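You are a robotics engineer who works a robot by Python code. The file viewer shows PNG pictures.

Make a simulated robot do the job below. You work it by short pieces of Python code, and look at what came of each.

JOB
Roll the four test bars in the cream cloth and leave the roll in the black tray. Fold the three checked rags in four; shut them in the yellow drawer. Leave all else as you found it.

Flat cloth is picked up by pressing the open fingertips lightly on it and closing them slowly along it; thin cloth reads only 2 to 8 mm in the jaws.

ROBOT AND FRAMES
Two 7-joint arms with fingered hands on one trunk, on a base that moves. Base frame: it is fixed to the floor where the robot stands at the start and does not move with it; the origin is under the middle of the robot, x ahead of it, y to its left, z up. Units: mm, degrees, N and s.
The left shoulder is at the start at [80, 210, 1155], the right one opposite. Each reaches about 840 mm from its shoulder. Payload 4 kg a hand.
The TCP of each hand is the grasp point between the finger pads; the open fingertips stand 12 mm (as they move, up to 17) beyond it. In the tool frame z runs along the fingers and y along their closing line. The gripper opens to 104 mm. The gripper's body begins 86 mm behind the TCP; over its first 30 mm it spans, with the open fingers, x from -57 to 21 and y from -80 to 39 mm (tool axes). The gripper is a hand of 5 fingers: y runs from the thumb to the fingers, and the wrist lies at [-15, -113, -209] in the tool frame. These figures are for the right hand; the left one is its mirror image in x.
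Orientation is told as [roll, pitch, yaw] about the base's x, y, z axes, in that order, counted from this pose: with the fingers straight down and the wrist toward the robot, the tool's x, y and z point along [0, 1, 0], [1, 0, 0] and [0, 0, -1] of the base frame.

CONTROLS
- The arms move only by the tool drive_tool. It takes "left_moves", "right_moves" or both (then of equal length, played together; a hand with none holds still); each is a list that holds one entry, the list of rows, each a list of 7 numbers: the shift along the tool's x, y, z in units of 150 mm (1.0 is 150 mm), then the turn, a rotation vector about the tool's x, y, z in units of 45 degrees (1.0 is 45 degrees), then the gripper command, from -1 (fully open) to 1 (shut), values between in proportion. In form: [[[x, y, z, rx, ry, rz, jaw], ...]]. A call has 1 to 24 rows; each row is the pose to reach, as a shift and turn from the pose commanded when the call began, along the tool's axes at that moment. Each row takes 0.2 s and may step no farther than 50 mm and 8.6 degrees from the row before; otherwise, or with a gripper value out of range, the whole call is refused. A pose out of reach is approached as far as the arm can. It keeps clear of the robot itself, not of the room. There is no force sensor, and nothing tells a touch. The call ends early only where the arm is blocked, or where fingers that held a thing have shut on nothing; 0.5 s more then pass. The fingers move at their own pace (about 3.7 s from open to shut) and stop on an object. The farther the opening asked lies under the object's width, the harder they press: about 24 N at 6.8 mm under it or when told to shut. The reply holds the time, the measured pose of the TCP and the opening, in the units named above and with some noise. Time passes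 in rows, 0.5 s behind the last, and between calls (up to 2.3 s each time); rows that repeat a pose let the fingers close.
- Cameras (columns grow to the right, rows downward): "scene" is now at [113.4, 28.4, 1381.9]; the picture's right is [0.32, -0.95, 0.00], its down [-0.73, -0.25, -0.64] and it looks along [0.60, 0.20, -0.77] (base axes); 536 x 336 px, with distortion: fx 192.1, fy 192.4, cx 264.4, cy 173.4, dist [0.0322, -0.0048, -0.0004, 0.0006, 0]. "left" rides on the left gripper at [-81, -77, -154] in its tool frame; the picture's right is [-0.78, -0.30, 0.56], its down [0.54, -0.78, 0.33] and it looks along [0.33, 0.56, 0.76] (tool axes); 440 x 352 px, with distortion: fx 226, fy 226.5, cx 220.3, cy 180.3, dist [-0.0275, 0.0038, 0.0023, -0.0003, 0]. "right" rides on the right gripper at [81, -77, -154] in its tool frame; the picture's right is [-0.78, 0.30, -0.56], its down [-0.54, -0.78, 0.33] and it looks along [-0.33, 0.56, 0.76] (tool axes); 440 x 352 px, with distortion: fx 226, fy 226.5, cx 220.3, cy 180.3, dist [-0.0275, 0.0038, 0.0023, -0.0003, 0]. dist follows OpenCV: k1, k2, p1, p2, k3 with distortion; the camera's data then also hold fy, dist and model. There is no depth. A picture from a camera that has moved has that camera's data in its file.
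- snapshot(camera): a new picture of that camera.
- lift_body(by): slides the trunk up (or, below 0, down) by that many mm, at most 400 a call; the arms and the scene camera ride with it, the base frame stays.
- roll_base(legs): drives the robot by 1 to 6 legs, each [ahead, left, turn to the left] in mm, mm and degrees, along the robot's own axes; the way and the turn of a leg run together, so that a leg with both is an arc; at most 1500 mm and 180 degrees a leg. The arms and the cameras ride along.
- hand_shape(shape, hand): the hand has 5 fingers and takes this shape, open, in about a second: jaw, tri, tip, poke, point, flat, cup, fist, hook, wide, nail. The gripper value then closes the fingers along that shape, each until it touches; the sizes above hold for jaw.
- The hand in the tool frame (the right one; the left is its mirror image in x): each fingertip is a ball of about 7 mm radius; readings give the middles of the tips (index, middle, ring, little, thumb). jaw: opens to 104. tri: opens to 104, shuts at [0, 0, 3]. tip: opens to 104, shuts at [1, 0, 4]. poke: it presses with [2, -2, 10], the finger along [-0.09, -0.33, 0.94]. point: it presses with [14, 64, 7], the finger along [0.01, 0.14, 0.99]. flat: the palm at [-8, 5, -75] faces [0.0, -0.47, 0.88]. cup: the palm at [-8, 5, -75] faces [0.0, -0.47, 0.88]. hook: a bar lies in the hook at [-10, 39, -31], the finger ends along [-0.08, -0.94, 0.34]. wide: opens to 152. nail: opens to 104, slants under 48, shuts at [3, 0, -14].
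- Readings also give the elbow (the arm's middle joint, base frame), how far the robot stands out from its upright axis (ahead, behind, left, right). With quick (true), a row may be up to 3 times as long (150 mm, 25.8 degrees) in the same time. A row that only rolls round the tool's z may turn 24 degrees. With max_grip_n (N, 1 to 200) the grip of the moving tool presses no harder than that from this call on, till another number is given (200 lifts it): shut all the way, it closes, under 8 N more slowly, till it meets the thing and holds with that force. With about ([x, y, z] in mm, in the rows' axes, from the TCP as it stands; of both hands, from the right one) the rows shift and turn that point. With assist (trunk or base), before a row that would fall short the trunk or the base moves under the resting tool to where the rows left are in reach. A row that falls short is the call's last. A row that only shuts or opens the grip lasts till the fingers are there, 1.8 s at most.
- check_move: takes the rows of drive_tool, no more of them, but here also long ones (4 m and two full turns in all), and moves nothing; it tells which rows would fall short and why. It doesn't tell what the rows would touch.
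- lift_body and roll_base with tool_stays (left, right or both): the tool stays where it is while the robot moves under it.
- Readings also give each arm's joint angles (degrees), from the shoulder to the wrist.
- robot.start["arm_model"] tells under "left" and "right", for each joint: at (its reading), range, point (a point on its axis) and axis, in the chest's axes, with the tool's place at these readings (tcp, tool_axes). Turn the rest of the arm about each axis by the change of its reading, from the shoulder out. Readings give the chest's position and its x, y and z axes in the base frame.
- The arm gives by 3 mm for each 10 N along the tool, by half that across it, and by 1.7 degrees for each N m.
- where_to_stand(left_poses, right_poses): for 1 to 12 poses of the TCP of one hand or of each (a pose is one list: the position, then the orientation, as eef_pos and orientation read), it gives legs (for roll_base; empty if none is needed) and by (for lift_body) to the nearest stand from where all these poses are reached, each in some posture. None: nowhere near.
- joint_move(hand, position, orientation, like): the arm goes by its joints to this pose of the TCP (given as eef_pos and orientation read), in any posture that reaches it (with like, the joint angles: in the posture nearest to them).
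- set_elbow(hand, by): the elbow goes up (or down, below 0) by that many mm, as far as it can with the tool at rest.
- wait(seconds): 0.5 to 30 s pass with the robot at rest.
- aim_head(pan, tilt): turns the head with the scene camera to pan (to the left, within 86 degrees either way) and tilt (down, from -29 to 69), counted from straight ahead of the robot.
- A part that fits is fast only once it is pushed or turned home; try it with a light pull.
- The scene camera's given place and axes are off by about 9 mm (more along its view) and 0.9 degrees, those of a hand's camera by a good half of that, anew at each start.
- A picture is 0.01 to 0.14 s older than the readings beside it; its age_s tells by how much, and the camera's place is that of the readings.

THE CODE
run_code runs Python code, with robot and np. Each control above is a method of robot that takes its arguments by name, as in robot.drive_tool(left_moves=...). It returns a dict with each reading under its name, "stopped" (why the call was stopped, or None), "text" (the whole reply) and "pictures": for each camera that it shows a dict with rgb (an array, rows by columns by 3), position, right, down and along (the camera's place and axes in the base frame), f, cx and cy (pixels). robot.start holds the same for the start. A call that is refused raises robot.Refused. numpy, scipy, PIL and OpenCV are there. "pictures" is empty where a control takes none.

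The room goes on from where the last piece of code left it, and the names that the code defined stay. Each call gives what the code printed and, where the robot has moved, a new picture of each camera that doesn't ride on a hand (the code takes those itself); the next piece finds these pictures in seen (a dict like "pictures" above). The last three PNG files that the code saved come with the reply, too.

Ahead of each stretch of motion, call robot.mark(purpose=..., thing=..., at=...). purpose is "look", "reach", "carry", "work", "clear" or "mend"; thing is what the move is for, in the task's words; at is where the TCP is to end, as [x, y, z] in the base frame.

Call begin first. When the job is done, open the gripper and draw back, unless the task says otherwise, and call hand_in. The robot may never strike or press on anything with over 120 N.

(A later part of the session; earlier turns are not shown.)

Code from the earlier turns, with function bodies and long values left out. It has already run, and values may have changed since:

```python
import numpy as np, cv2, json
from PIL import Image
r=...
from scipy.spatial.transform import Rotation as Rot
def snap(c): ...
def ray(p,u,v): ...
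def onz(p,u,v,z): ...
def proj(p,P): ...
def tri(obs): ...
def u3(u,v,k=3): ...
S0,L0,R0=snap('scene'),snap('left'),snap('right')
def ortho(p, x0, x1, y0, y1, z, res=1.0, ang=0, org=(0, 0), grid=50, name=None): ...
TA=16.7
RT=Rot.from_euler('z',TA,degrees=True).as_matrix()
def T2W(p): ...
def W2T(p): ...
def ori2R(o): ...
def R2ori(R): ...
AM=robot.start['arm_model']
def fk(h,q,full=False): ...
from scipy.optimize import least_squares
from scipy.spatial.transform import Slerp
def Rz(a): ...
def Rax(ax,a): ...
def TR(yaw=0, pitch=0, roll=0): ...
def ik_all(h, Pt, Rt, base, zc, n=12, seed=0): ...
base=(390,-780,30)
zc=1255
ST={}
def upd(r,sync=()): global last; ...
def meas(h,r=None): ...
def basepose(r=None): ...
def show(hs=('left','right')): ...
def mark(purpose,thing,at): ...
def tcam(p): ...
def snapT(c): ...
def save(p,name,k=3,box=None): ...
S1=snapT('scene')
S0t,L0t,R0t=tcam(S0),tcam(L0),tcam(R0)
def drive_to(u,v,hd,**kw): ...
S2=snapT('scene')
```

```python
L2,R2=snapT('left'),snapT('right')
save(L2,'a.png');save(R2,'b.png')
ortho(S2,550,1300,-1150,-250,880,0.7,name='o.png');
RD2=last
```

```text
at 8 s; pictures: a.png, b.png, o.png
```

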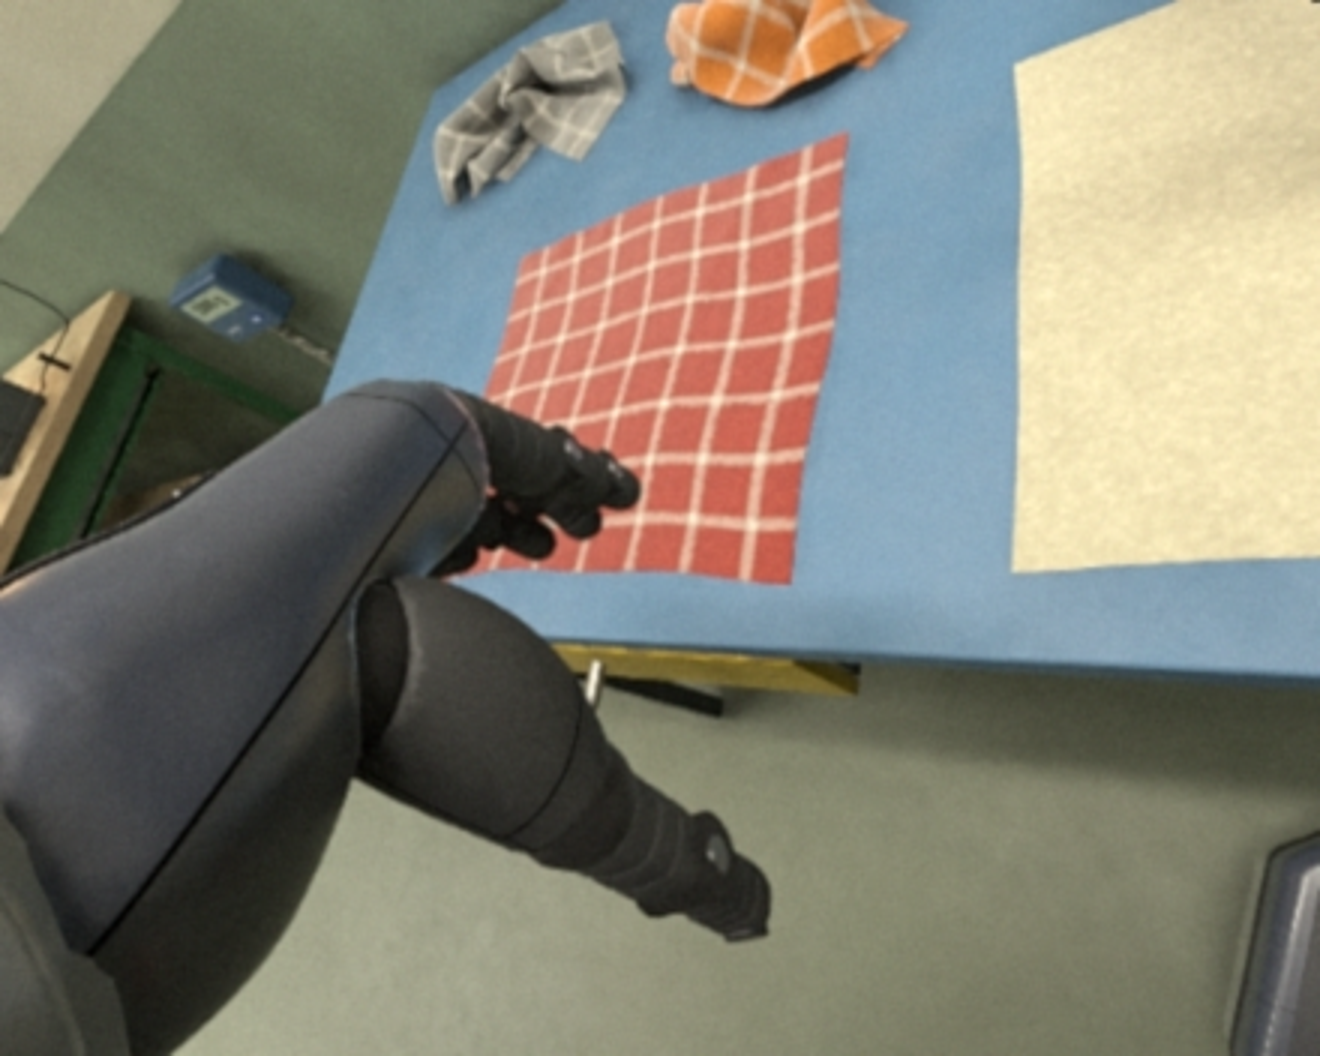

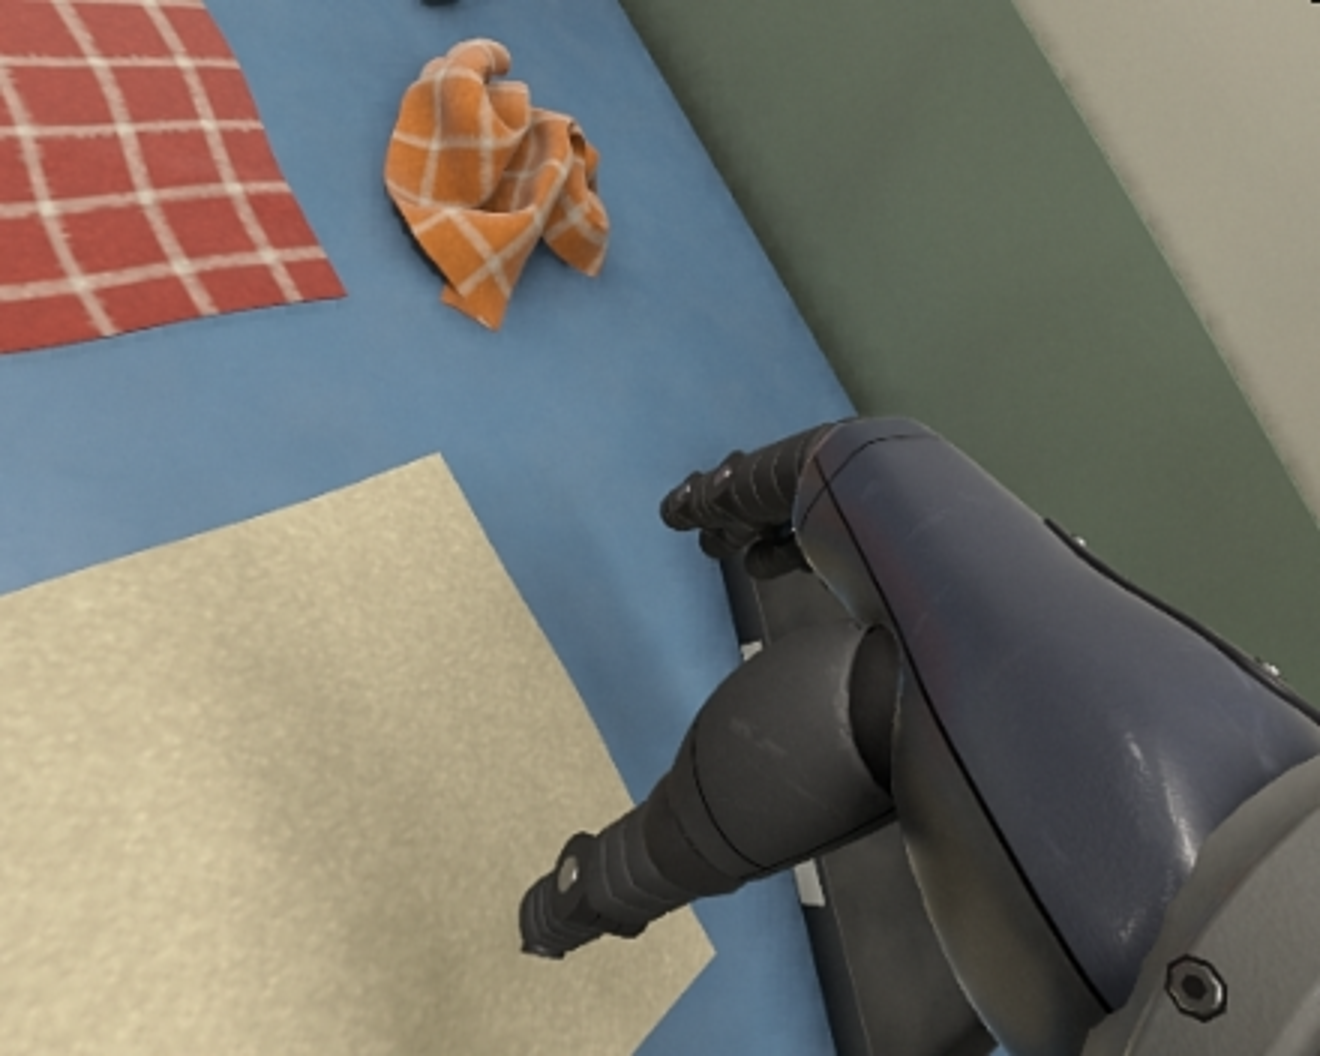

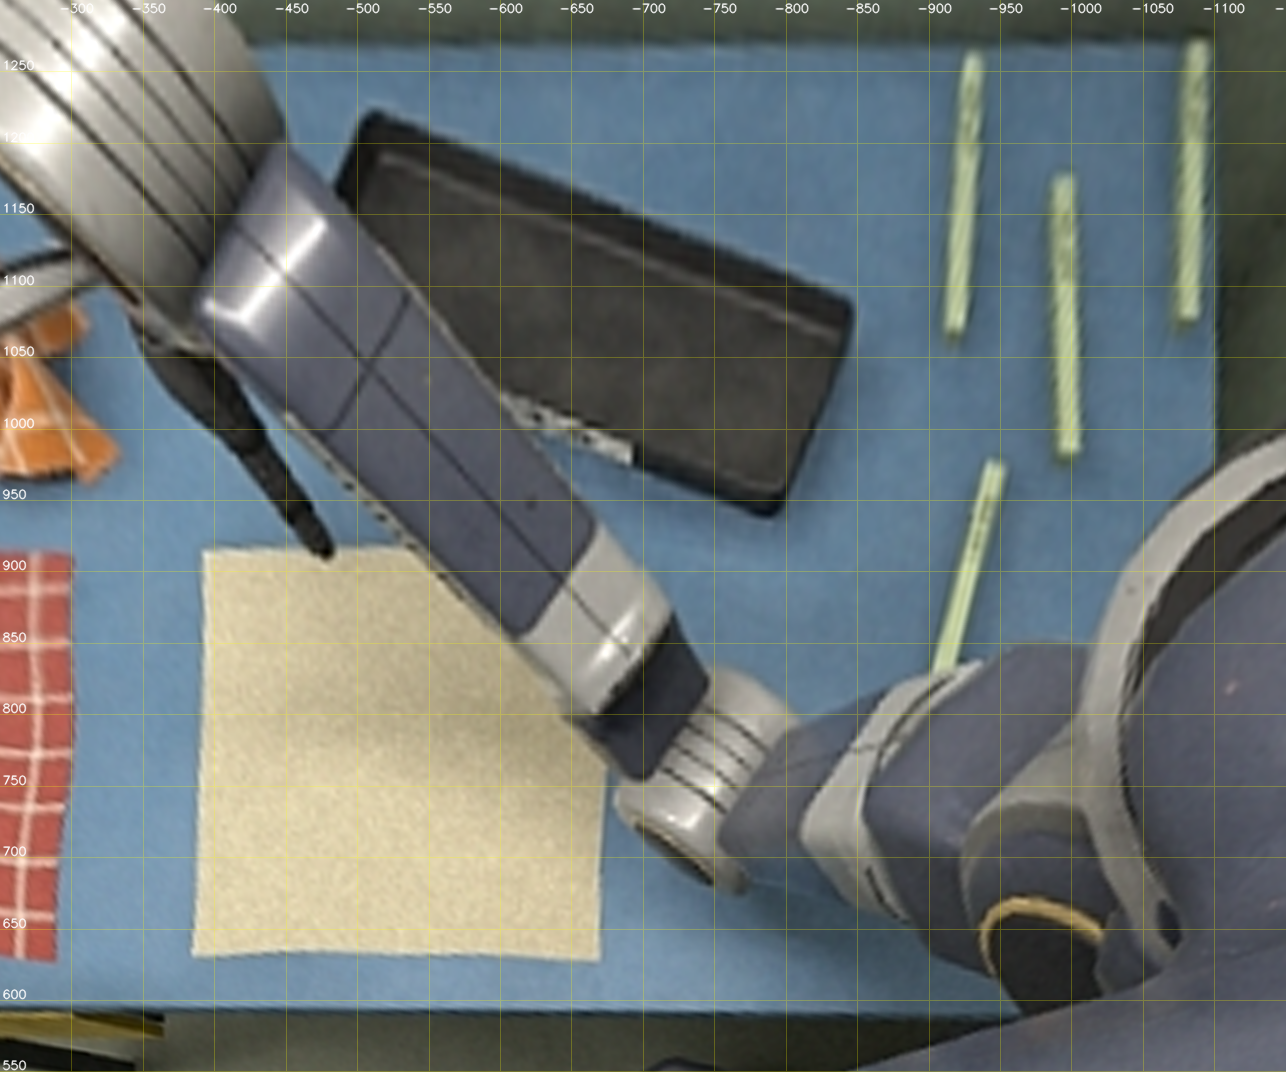

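```python
from scipy.interpolate import PchipInterpolator
def K(P=None,R=None,w=None): return (None if P is None else np.array(P,float),R,w)
def plan(keys,step=40,rstep=7.5,n=None,smooth=True):
    # keys: {hand:[K,...]} -> {hand:[(P,R,w)]*rows}
    full={}
    for h,ks in keys.items():
        cur=list(ST[h]);L=[tuple(cur)]
        for k in ks:
            cur=[cur[i] if k[i] is None else k[i] for i in range(3)];L.append(tuple(cur))
        full[h]=L
    m=len(next(iter(full.values())))-1
    steps=step if isinstance(step,(list,tuple)) else [step]*m
    ns=[]
    for i in range(m):
        q=1
        for h,L in full.items():
            d=np.linalg.norm(L[i+1][0]-L[i][0]);a=np.degrees(Rot.from_matrix(L[i][1].T@L[i+1][1]).magnitude())
            q=max(q,int(np.ceil(d/steps[i]-1e-6)),int(np.ceil(a/rstep-1e-6)))
        if n is not None and n[i] is not None: q=max(q,n[i])
        ns.append(q)
    while True:
        t=np.r_[0,np.cumsum(ns)];tt=np.arange(1,t[-1]+1);out={};bad=None
        for h,L in full.items():
            Ps=np.array([l[0] for l in L])
            if smooth and m>1: P=PchipInterpolator(t,Ps)(tt)
            else: P=np.stack([np.interp(tt,t,Ps[:,j]) for j in range(3)],1)
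            R=Slerp(t,Rot.from_matrix(np.array([l[1] for l in L])))(tt).as_matrix()
            w=np.interp(tt,t,[l[2] for l in L])
            d=np.linalg.norm(np.diff(np.vstack([Ps[0],P]),axis=0),axis=1)
            if d.max()>49: bad=int(np.searchsorted(t,tt[d.argmax()])-1)
            out[h]=list(zip(P,R,w))
        if bad is None: return out
        ns[bad]+=1
def torows(start,poses):
    P0,R0_=start[0],start[1];rows=[]
    for P,R,w in poses:
        rows.append([float(x) for x in np.r_[R0_.T@(P-P0)/150,Rot.from_matrix(R0_.T@R).as_rotvec(degrees=True)/45,np.clip(1-2*w/WMAX,-1,1)]])
    return rows
WMAX=104.
def chk(keys,**kw):
    pl=plan(keys,**kw);N=len(next(iter(pl.values())))
    idx=np.unique(np.linspace(0,N-1,min(N,24)).round().astype(int))
    r=robot.check_move(**{h+'_moves':[torows(ST[h],[p[i] for i in idx])] for h,p in pl.items()})
    print(N,'rows:',r['text'][:700]);return r
def run(pl,**kw):
    N=len(next(iter(pl.values())));nc=int(np.ceil(N/24));cuts=np.linspace(0,N,nc+1).round().astype(int)
    for a,b in zip(cuts[:-1],cuts[1:]):
        r=robot.drive_tool(**{h+'_moves':[torows(ST[h],p[a:b])] for h,p in pl.items()},**kw)
        for h,p in pl.items(): ST[h]=[p[b-1][0].copy(),p[b-1][1].copy(),float(p[b-1][2])]
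        upd(r)
        if r.get('stopped'):
            print(r['text'][:600]);raise RuntimeError('stopped')
    return r
def mv(left=None,right=None,step=40,rstep=7.5,n=None,smooth=True,**kw):
    keys={h:k for h,k in(('left',left),('right',right)) if k is not None}
    return run(plan(keys,step,rstep,n,smooth),**kw)
chk({'right':[K((1140,-1075,960),TR(-91,0,8),60),K((1150,-1083,886))]});
chk({'right':[K((1140,-920,960),TR(-94,0,8),60),K((1145,-922,886))]});
chk({'right':[K((1000,-920,960),TR(-94,0,8),60),K((880,-922,886),TR(-104))]});
```

```text
24 rows: every row is in reach
right fingertips at the last pose, as now bent (base frame): [[1434.0, -762.0, 884.0], [1418.0, -768.0, 881.0], [1401.0, -773.0, 883.0], [1384.0, -775.0, 899.0], [1396.0, -651.0, 885.0]]
21 rows: every row is in reach
right fingertips at the last pose, as now bent (base frame): [[1380.0, -611.0, 885.0], [1364.0, -615.0, 881.0], [1347.0, -619.0, 883.0], [1329.0, -621.0, 899.0], [1348.0, -498.0, 885.0]]
21 rows: every row is in reach
right fingertips at the last pose, as now bent (base frame): [[1116.0, -689.0, 883.0], [1099.0, -691.0, 882.0], [1082.0, -692.0, 886.0], [1067.0, -690.0, 905.0], [1104.0, -572.0, 884.0]]
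at 8 s; pictures: scene
```

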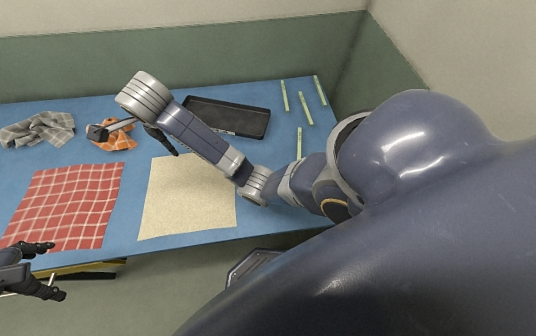

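```python
mark('reach','test bar (far right)',(1150,-1083,886))
mv(right=[K((1040,-880,990),TR(-60,0,4),70)],step=42)
R3=snapT('right');RD3=last
mv(right=[K((1135,-1075,945),TR(-91,0,7),50)],step=42)
R4=snapT('right');RD4=last;S4=snapT('scene')
show(['right']);print(last['right_fingertips'],RD3['right_fingertips'],RD3['right_grip_width'])
save(R3,'a.png');save(R4,'b.png');save(S4,'c.png')
```

```text
t 13.8 base [ 386.8 -742.9   31.2] chest z 1255.0
right P [ 1133.7 -1076.3   945.6] ori [  7.2   0.1 -90.9] err [-1.3 -1.3  0.6] w 49.1 q [34.8, 58.4, 15.9, 43.0, -47.9, -84.5, 77.6] elb [ 811. -886. 1081.]
[[5.8, 31.4, 3.4], [-11.2, 32.2, 4.0], [-27.0, 33.6, 0.7], [-41.9, 34.8, -11.8], [0.2, -31.8, 3.8]] [[5.3, 42.4, 3.9], [-10.6, 41.5, 4.2], [-27.2, 42.7, -0.2], [-41.0, 45.4, -12.6], [0.7, -42.1, 4.0]] 72.4
at 14 s; pictures: scene, a.png, b.png, c.png
```

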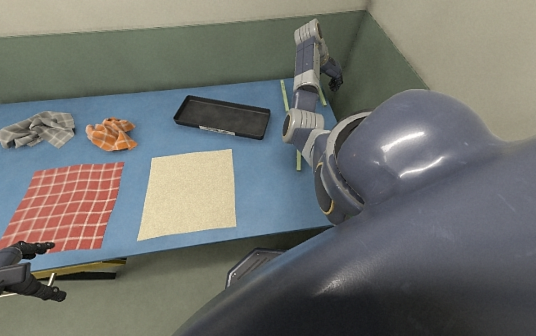

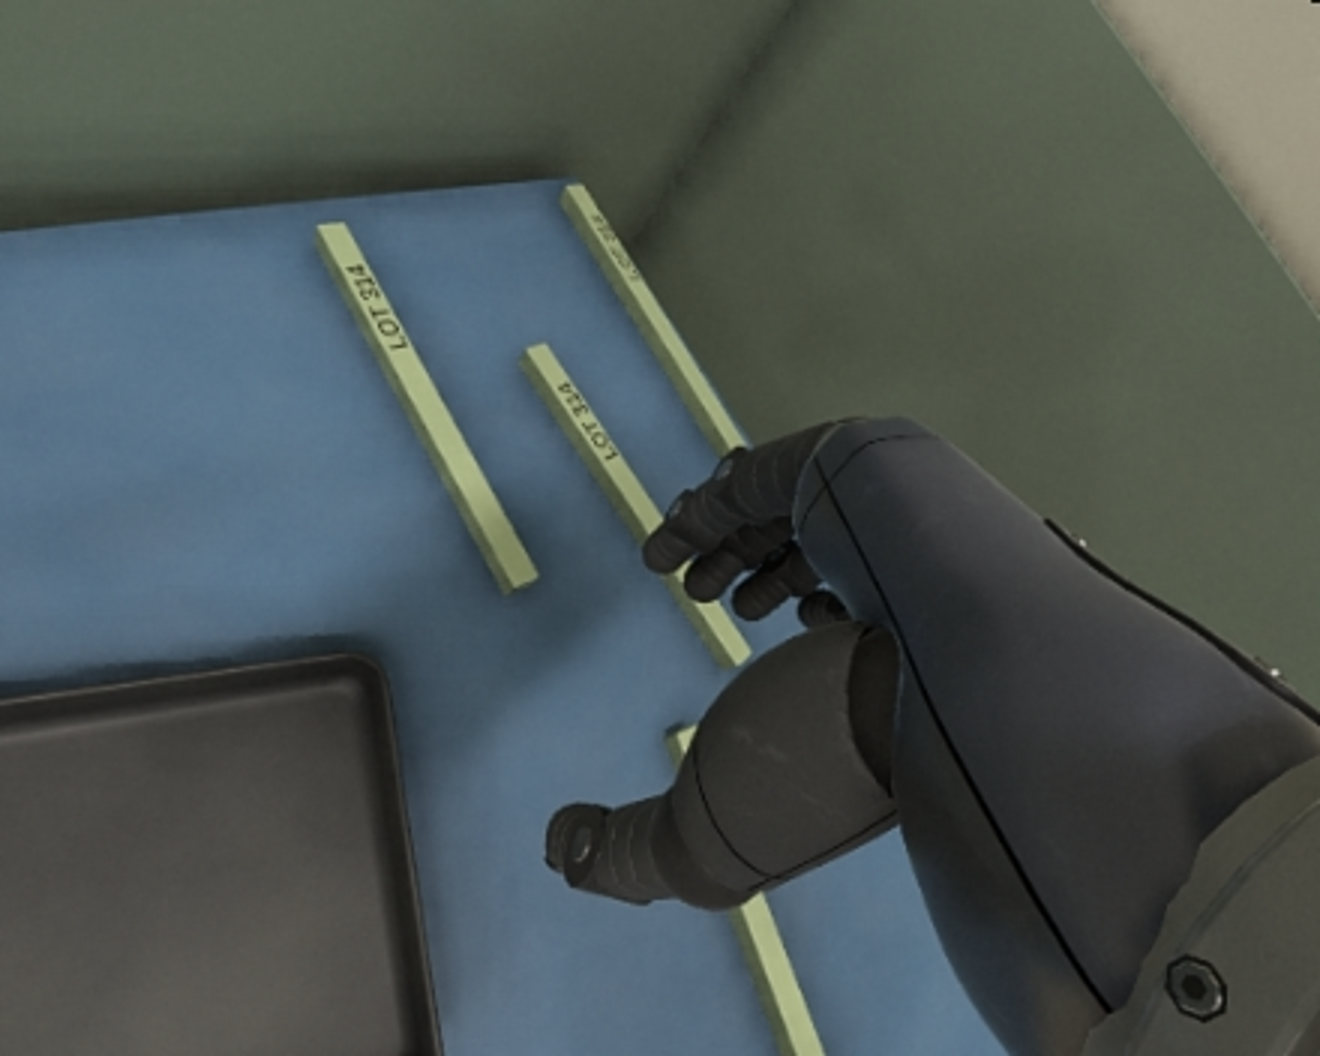

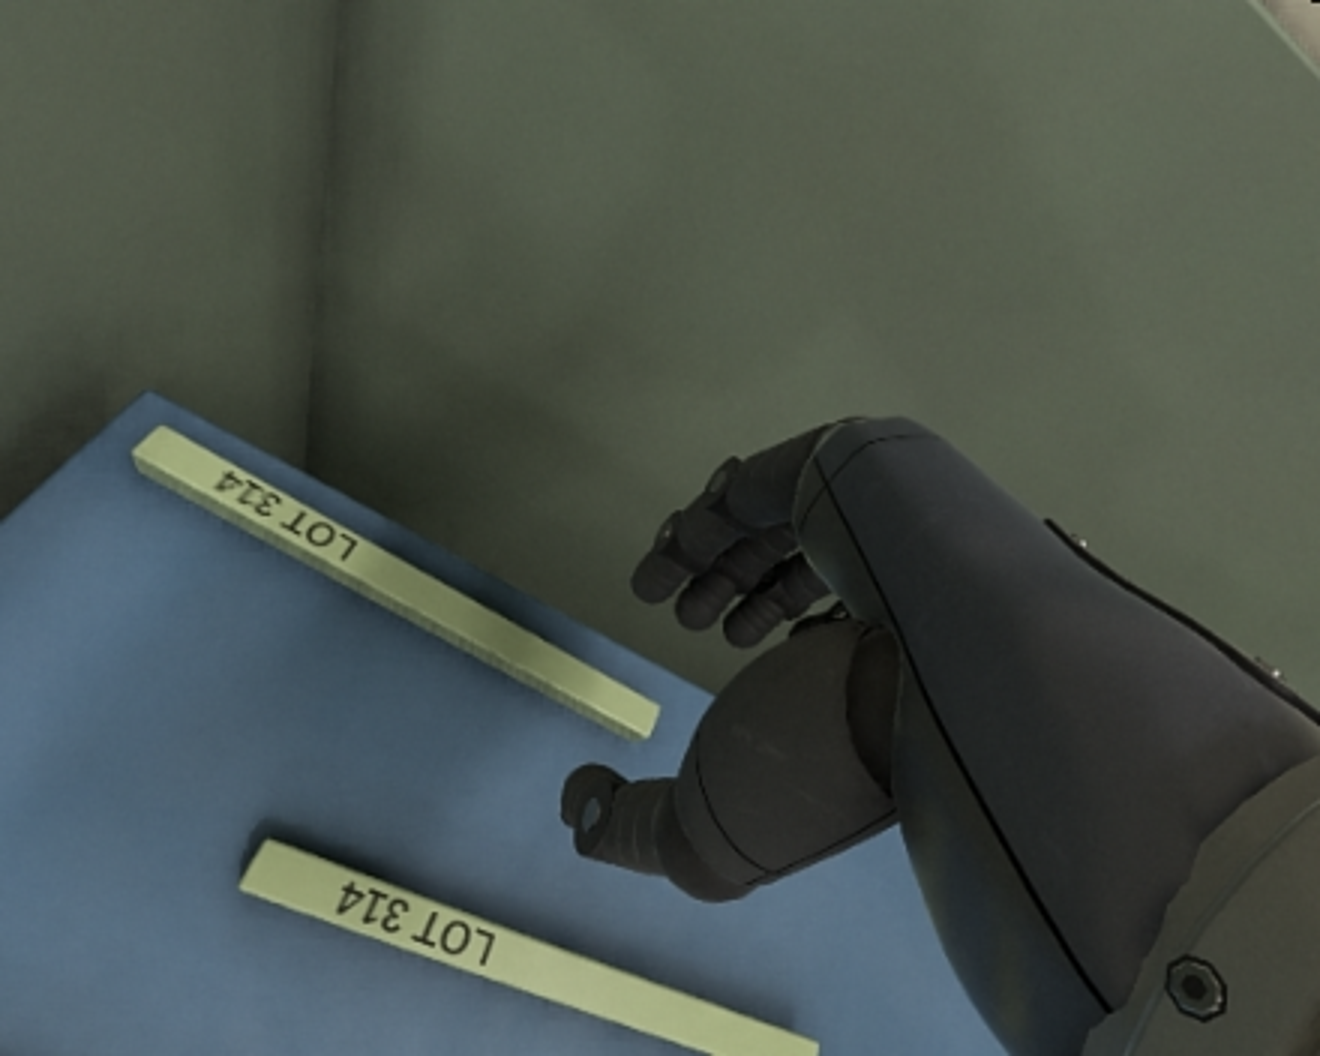

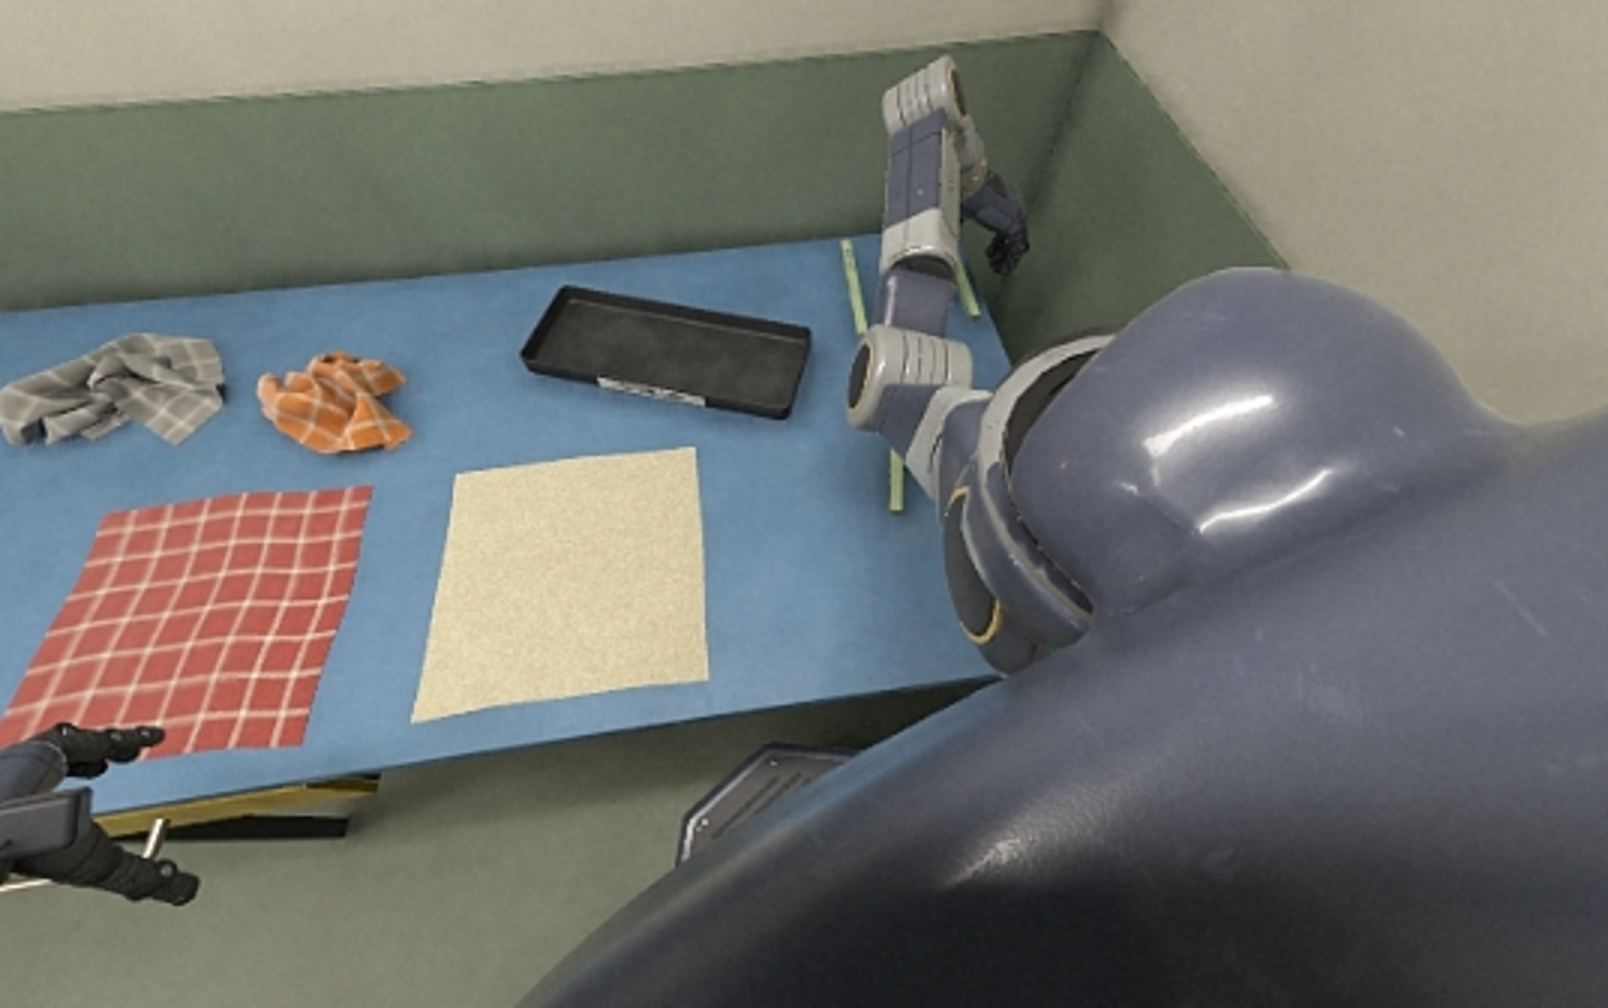

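```python
VIEWS={'S0':(S0t,'scene','A'),'L0':(L0t,'left','A'),'R0':(R0t,'right','A'),'S1':(S1,'scene','A'),'S2':(S2,'scene','B'),'S4':(S4,'scene','B'),'L2':(L2,'left','B'),'R2':(R2,'right','B'),'R3':(R3,'right','B'),'R4':(R4,'right','B')}
OBS={
'S0':dict(rNL=(775,467),rFL=(793,336),rFR=(980,341),cFL=(1042,340),cFR=(1241,342),cNR=(1348,483),tFL=(659,230)),
'L0':dict(rNL=(683,231),rFL=(487,104),tFL=(234,250)),
'R0':dict(rNR=(696,445),rFR=(731,92),cFL=(831,168),cFR=(1050,346)),
'S1':dict(rNL=(310,604),rFL=(163,470),cFR=(567,188),cNR=(700,256),tFR=(575,27)),
'S2':dict(rFL=(103,514),rFR=(374,486),rNR=(303,744),cFL=(456,475),cNL=(412,722),cNR=(710,679),tFR=(950,224),b3f=(846,241),b3n=(862,331),b2f=(901,274),b2n=(934,371),b4f=(944,226),b4n=(974,313)),
'S4':dict(cFR=(695,447),cNR=(709,680)),
'L2':dict(rFL=(520,259),rFR=(849,133),rNR=(792,584),cFL=(1015,65),cNL=(1013,573),tFL=(432,94)),
'R2':dict(rFR=(347,295),cFL=(440,453),cFR=(716,953)),
'R3':dict(b3f=(330.5,224),b3n=(526,583),b2f=(536,346.5),b2n=(743,660),b4f=(574.5,185),tFR=(575,179)),
'R4':dict(b4f=(148.5,438),b4n=(653.5,722),b2f=(253.5,862),tFR=(149,391)),
}
def corr(p,c):
    q=dict(p);M=np.stack([p['right'],p['down'],p['along']],1)
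    q['position']=p['position']+M@c[:3];M2=M@Rot.from_rotvec(np.radians(c[3:])).as_matrix()
    q['right'],q['down'],q['along']=M2.T;return q
def shift(p,s,org):
    q=dict(p);R=Rz(s[2]);o=np.array([org[0],org[1],0.])
    q['position']=R@(p['position']-o)+o+[s[0],s[1],0]
    for k in('right','down','along'): q[k]=R@p[k]
    return q
def toolcam(h):
    sg=1 if h=='right' else -1
    p=dict(R0);p['position']=np.array([81.*sg,-77,-154])
    P,R=meas(h,RD2);src=R2 if h=='right' else L2
    for k in('right','down','along'): p[k]=R.T@src[k]
    p['position']=R.T@(src['position']-P);return p
TC={h:toolcam(h) for h in('left','right')}
print({h:TC[h]['position'].round(1) for h in TC})
TIPS=[('right',(5.5,42,3.8),(665,553)),('right',(-11,42,4.2),(706,580)),('right',(-27.2,42.7,0),(752,601)),('right',(5.8,31.4,3.5),(653,582)),('right',(-11.2,32.2,4),(697,609)),('right',(-27,33.6,0.5),(743,627)),('right',(0.2,-31.8,3.8),(588,792)),('right',(5.9,58.6,2.6),(681,510)),('right',(0.3,-42.1,4),(575,832)),
('left',(-6,58.6,2.5),(619,487)),('left',(11.3,59.2,3.8),(581,519)),('left',(28.4,59.7,0),(534,538)),('left',(0,-59.4,2.4),(742,910))]
for h,X,uv in TIPS: print(h,((proj(TC[h],X)[0]+0.5)*3-0.5).round(0),uv)
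def BA(tipsig=1.5):
    names=sorted({n for o in OBS.values() for n in o})
    X0=[]
    for n in names:
        v=[k for k in OBS if n in OBS[k]][-1];X0.append(onz(VIEWS[v][0],*u3(*OBS[v][n]),875)[:2])
    def unpack(x): return dict(scene=x[:6],left=x[6:12],right=x[12:18]),x[18:21],x[21],x[22],x[23:].reshape(-1,2)
    def f(x,verbose=False):
        C,sA,zt,hb,XY=unpack(x);res=[]
        for v,o in OBS.items():
            p,cam,st=VIEWS[v];p=corr(p,C[cam])
            if st=='A': p=shift(p,sA,(0,0))
            for n,uv in o.items():
                z=zt+{'r':1.5,'c':1.5,'t':0,'b':hb}[n[0]]
                e=proj(p,np.r_[XY[names.index(n)],z])[0]-u3(*uv);res+=list(e/0.5)
                if verbose and np.abs(e).max()>0.8: print(v,n,e.round(1))
        for h,X,uv in TIPS: res+=list((proj(corr(TC[h],C[h]),X)[0]-u3(*uv))/tipsig)
        res+=list(C['scene']/[5,5,8,.55,.55,.55])+list(C['left']/[3,3,4,.3,.3,.3])+list(C['right']/[3,3,4,.3,.3,.3])+list(sA/[30,30,2])+[(hb-10)/3]
        return np.array(res)
    s=least_squares(f,np.r_[np.zeros(21),875,10,np.ravel(X0)])
    f(s.x,True);C,sA,zt,hb,XY=unpack(s.x)
    cov=np.linalg.inv(s.jac.T@s.jac);print('cost',s.cost,'zt',zt,'+-',np.sqrt(cov[21,21]),'hb',hb,'sA',sA.round(1));print({k:v.round(2) for k,v in C.items()})
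    print({n:XY[i].round(1).tolist() for i,n in enumerate(names)})
    return C,sA,zt,hb,dict(zip(names,XY))
CAL,sA,ZT,HB,PT=BA()
```

```text
{'left': array([ -81.3,  -76.6, -154.2]), 'right': array([  81.8,  -77.7, -153.6])}
right [684. 542.] (665, 553)
right [723. 570.] (706, 580)
right [768. 590.] (752, 601)
right [674. 568.] (653, 582)
right [716. 595.] (697, 609)
right [761. 614.] (743, 627)
right [620. 779.] (588, 792)
right [699. 500.] (681, 510)
right [605. 819.] (575, 832)
left [627. 503.] (619, 487)
left [590. 531.] (581, 519)
left [545. 554.] (534, 538)
left [744. 898.] (742, 910)
S0 cNR [-0.3 -1.1]
S1 cNR [ 0.8 -0.2]
S1 tFR [ 1.9 -1.1]
cost 44.46920536995232 zt 860.1105513888834 +- 1.6814709841841957 hb 14.694048157620237 sA [ 1.5  3.2 -0.1]
{'scene': array([ 1.62, -0.45, -9.96,  0.52, -0.22,  0.51]), 'left': array([1.2 , 3.56, 7.57, 0.29, 0.24, 0.2 ]), 'right': array([ 6.77, -2.38,  0.95,  0.17, -0.3 , -0.59])}
{'b2f': [1198.7, -1005.1], 'b2n': [999.9, -1006.5], 'b3f': [1289.2, -940.2], 'b3n': [1090.4, -925.6], 'b4f': [1296.1, -1102.4], 'b4n': [1097.8, -1093.5], 'cFL': [942.9, -372.4], 'cFR': [937.7, -674.0], 'cNL': [642.8, -365.0], 'cNR': [635.9, -664.2], 'rFL': [948.9, 26.4], 'rFR': [941.0, -274.7], 'rNL': [646.4, 39.9], 'rNR': [640.1, -262.9], 'tFL': [1327.1, 310.9], 'tFR': [1313.8, -1123.8]}
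at 14 s; pictures: none, as the robot has not moved
```

```python
def cc(p,cam): return corr(p,CAL[cam])
R3c,R4c=cc(R3,'right'),cc(R4,'right')
print('b4 FL top',tri([(R3c,*u3(567,186)),(R4c,*u3(134,452))]))
print('b4 FR top',tri([(R3c,*u3(582,184)),(R4c,*u3(163,425))]))
print('b2 FL top',tri([(R3c,*u3(526,349)),(R4c,*u3(239,887))]))
print('b2 FR top',tri([(R3c,*u3(546,344)),(R4c,*u3(268,839))]))
print('b2 NR top',tri([(R3c,*u3(751,653)),(R4c,*u3(819,1044))]))
print('tFR',tri([(R3c,*u3(575,179)),(R4c,*u3(149,391))]))
save(R4,'a.png',8,(30,120,130,200));save(R4,'b.png',8,(160,200,260,280));save(R3,'c.png',8,(90,50,260,230))
```

```text
b4 FL top (array([ 1296.1, -1096. ,   874.7]), [0.2, 0.2])
b4 FR top (array([ 1295.8, -1108.7,   875. ]), [0.1, 0.1])
b2 FL top (array([1198.6, -998.4,  874.8]), [0.2, 0.2])
b2 FR top (array([ 1198.3, -1011.6,   874.9]), [0.3, 0.3])
b2 NR top (array([  999.6, -1013.7,   875.3]), [0.2, 0.2])
tFR (array([ 1314.7, -1125.1,   858.2]), [0.0, 0.0])
at 14 s; pictures: a.png, b.png, c.png
```

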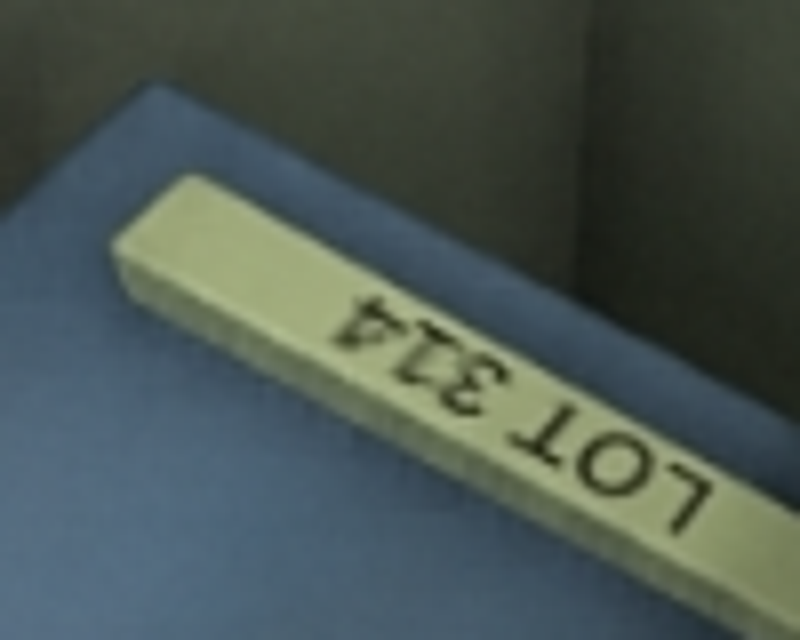

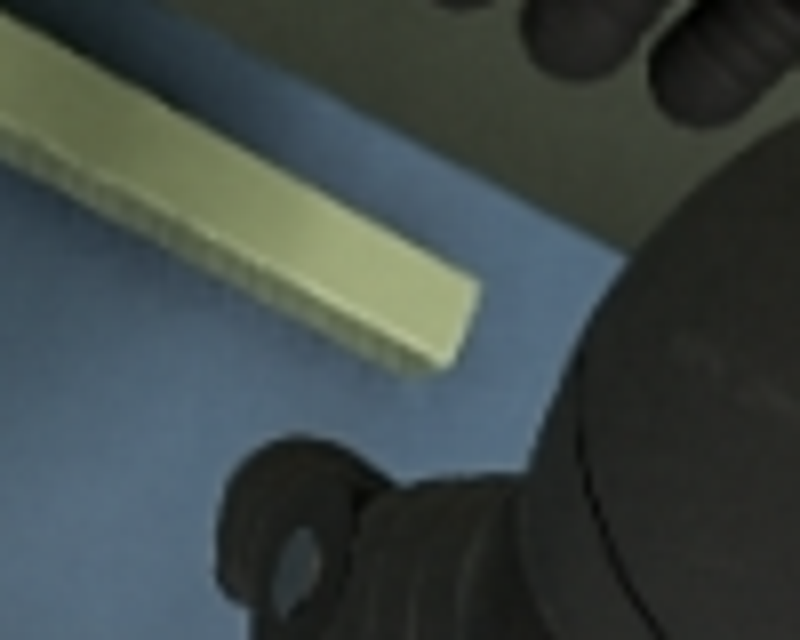

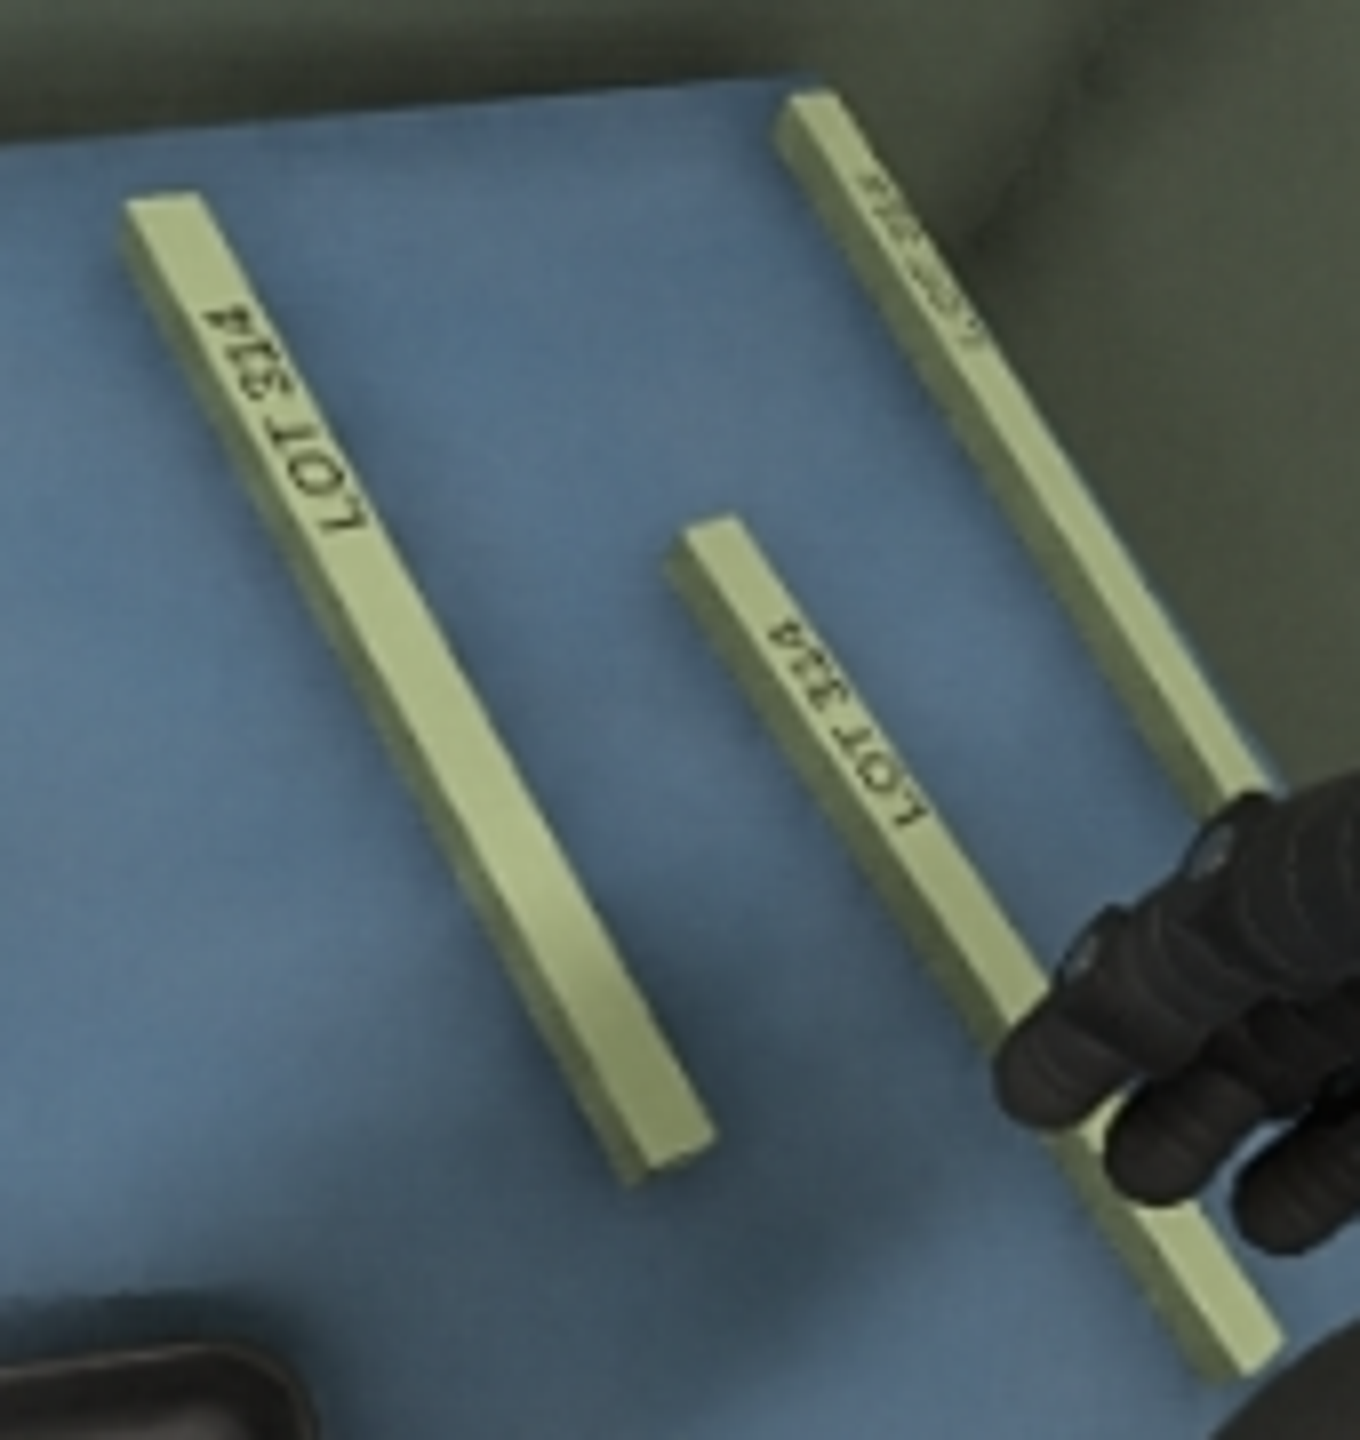

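```python
S2c,S4c=cc(S2,'scene'),cc(S4,'scene')
b1f=onz(S2c,*u3(899,382),874.5);b1n=onz(S4c,*u3(896,509),874.5);print(b1f,b1n)
def avg(h,N=8):
    Ps=[];Ts=[];Rs=[];ws=[]
    for i in range(N):
        r=robot.snapshot(camera=h);P,R=meas(h,r);Ps.append(P);Rs.append(R);Ts.append(r[h+'_fingertips']);ws.append(r[h+'_grip_width'])
    P=np.mean(Ps,0);R=Rot.from_matrix(np.array(Rs)).mean().as_matrix();T=np.mean(Ts,0)
    return P,R,T,np.mean(ws),np.std(Ps,0)
def rep(h,N=6):
    P,R,T,w,sd=avg(h,N)
    print(h,'P',P.round(1),'err',(P-ST[h][0]).round(1),'rot err',Rot.from_matrix(R@ST[h][1].T).as_rotvec(degrees=True).round(1),'w',round(w,1),'tips z',(P+T@R.T)[:,2].round(1),'tool',T.round(0).astype(int).tolist())
    return P,R,T,w
def snapc(cam,N=4):
    ps=[tcam(snap(cam)) for i in range(N)];q=dict(ps[0])
    q['position']=np.mean([p['position'] for p in ps],0)
    M=Rot.from_matrix(np.array([np.stack([p['right'],p['down'],p['along']],1) for p in ps])).mean().as_matrix()
    q['right'],q['down'],q['along']=M.T
    q['rgb']=np.mean([p['rgb'] for p in ps],0).round().astype(np.uint8)
    q['raw']={k:q[k].copy() for k in('position','right','down','along')}
    return corr(q,CAL[cam])
rep('right')
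r=chk({'right':[K((1170,-1096.8,900),TR(-92.6,0,7),30),K((1170,-1096.8,874))]},step=[30,10])
if 'every row' in r['text']:
    mv(right=[K((1170,-1096.8,900),TR(-92.6,0,7),30),K((1170,-1096.8,873.5))],step=[20,8])
    rep('right');show(['right'])
    R5=snapc('right');save(R5,'a.png')
```

```text
[ 990.72803179 -954.34500379  874.5       ] [ 799.03432068 -903.80799762  874.5       ]
Traceback (most recent call last):
  File "code13", line 22, in <module>
    rep('right')
    ~~~^^^^^^^^^
  File "code13", line 11, in rep
    P,R,T,w,sd=avg(h,N)
               ~~~^^^^^
  File "code13", line 7, in avg
    r=robot.snapshot(camera=h);P,R=meas(h,r);Ps.append(P);Rs.append(R);Ts.append(r[h+'_fingertips']);ws.append(r[h+'_grip_width'])
                                   ~~~~^^^^^
  File "code6", line 13, in meas
    return W2T(r[h+'_eef_pos']),RT.T@ori2R(r[h+'_orientation'])
               ~^^^^^^^^^^^^^^
KeyError: 'right_eef_pos'
at 14 s; pictures: none, as the robot has not moved
```

```python
r=robot.snapshot(camera='right');print(r.keys(),r['text'])
ps=[snap('right') for i in range(5)]
print(np.array([p['position'] for p in ps]),np.array([p['along'] for p in ps]))
print([float(np.abs(ps[0]['rgb'].astype(int)-p['rgb']).mean()) for p in ps])
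```

```text
dict_keys(['stopped', 'text', 'taken', 'pictures']) taken
[[1432.7 -615.  1108.4]
 [1432.7 -615.  1108.4]
 [1432.7 -615.  1108.4]
 [1432.7 -615.  1108.4]
 [1432.7 -615.  1108.4]] [[-0.0767 -0.597  -0.7986]
 [-0.0767 -0.597  -0.7986]
 [-0.0767 -0.597  -0.7986]
 [-0.0767 -0.597  -0.7986]
 [-0.0767 -0.597  -0.7986]]
[0.0, 2.558105199724518, 5.504433539944904, 3.137852961432507, 1.797062241735537]
at 14 s; pictures: none, as the robot has not moved
```

```python
PAIRS={'left':[],'right':[]}
def addpair(h,p,r):
    P,R=meas(h,r);M=np.stack([p['right'],p['down'],p['along']],1)
    PAIRS[h].append((R.T@(p['position']-P),R.T@M))
addpair('right',R0t,robot.start);addpair('left',L0t,robot.start);addpair('right',R2,RD2);addpair('left',L2,RD2);addpair('right',R3,RD3);addpair('right',R4,RD4)
MIR=np.diag([-1.,1,1])
def camtool(h):
    ts=[t for t,M in PAIRS['right']]+[MIR@t for t,M in PAIRS['left']]
    Ms=[M for t,M in PAIRS['right']]+[MIR@M@MIR for t,M in PAIRS['left']]
    t=np.mean(ts,0);M=Rot.from_matrix(np.array(Ms)).mean().as_matrix()
    return (t,M) if h=='right' else (MIR@t,MIR@M@MIR)
def fine(h):
    p=tcam(snap(h));addpair(h,p,last);t,Mt=camtool(h)
    M=Rot.from_matrix(np.stack([p['right'],p['down'],p['along']],1)).as_matrix()
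    R=M@Mt.T;return p['position']-R@t,R
def rep(h):
    P,R=fine(h);T=np.array(last[h+'_fingertips'])
    print(h,'P',P.round(1),'err',(P-ST[h][0]).round(1),'roterr',Rot.from_matrix(R@ST[h][1].T).as_rotvec(degrees=True).round(1),'w',last[h+'_grip_width'],'tipz',(P+T@R.T)[:,2].round(1),'tips',T.round(0).astype(int).tolist(),'chest',last['chest position'][2],'t',last['clock'])
    return P,R,T
def snapc(cam,N=4):
    ps=[tcam(snap(cam)) for i in range(N)];q=dict(ps[0])
    q['rgb']=np.mean([p['rgb'] for p in ps],0).round().astype(np.uint8)
    q['raw']={k:q[k].copy() for k in('position','right','down','along')}
    return corr(q,CAL[cam])
rep('right')
r=chk({'right':[K((1170,-1096.8,900),TR(-92.6,0,7),30),K((1170,-1096.8,874))]},step=[30,10])
if 'every row' in r['text']:
    mv(right=[K((1170,-1096.8,900),TR(-92.6,0,7),30),K((1170,-1096.8,873.5))],step=[20,8])
    rep('right');show(['right'])
    R5=snapc('right');save(R5,'a.png')
```

```text
right P [ 1133.3 -1076.5   945.4] err [-1.7 -1.5  0.4] roterr [ 0.1 -0.2  0.1] w 49.1 tipz [942.7 940.  941.3 951.8 941.7] tips [[6, 31, 3], [-11, 32, 4], [-27, 34, 1], [-42, 35, -12], [0, -32, 4]] chest 1255.0 t 13.8
6 rows: right hand would fall short: row 6 (row 6: joint 4 at its end (1 is at the shoulder); short by 7.0 mm and 0.0 degrees; the last pose is in reach with the trunk moved by -50.0 mm; with assist the robot looks for a place from which the rows are in reach)
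right fingertips at the last pose, as now bent (base frame): [[1449.0, -744.0, 871.0], [1433.0, -749.0, 869.0], [1417.0, -754.0, 871.0], [1402.0, -759.0, 881.0], [1428.0, -685.0, 872.0]]
at 14 s; pictures: scene
```

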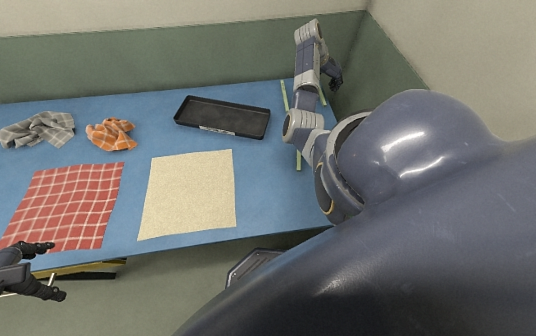

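```python
def sync(*hs):
    for h in hs:
        P,R=fine(h);ST[h][0]=P;ST[h][1]=R
mark('reach','test bar (far right)',(1163,-1096.5,874))
upd(robot.lift_body(by=-25));sync('left','right');rep('right')
ks=[K((1163,-1096.5,898),TR(-92.6,0,8),30),K((1163,-1096.5,873.8))]
r=chk({'right':ks},step=[20,8])
if 'every row' in r['text']:
    mv(right=ks,step=[15,8])
    rep('right');show(['right'])
    R5=snapc('right');save(R5,'a.png')
```

```text
right P [ 1133.6 -1076.3   920.9] err [0. 0. 0.] roterr [ 0. -0.  0.] w 49.7 tipz [917.5 915.5 916.8 927.3 917.3] tips [[6, 32, 4], [-11, 32, 4], [-27, 34, 1], [-42, 35, -12], [1, -33, 4]] chest 1230.2 t 14.8
7 rows: every row is in reach
right fingertips at the last pose, as now bent (base frame): [[1443.0, -746.0, 870.0], [1426.0, -750.0, 868.0], [1411.0, -755.0, 870.0], [1395.0, -759.0, 880.0], [1421.0, -684.0, 871.0]]
right P [ 1162.9 -1096.9   873.6] err [-0.1 -0.4 -0.2] roterr [-0.   0.3  0.1] w 29.0 tipz [870.2 867.7 870.5 879.5 870.9] tips [[5, 22, 4], [-11, 23, 4], [-27, 22, 0], [-43, 24, -12], [0, -24, 3]] chest 1230.2 t 16.9
t 16.9 base [ 386.8 -742.9   31.2] chest z 1230.2
right P [ 1163.4 -1096.9   873.7] ori [  7.7  -0.1 -92.5] err [ 0.4 -0.4 -0.1] w 29.0 q [40.0, 66.7, 12.6, 17.4, -48.6, -72.8, 90.6] elb [ 831. -913. 1094.]
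at 17 s; pictures: scene, a.png
```

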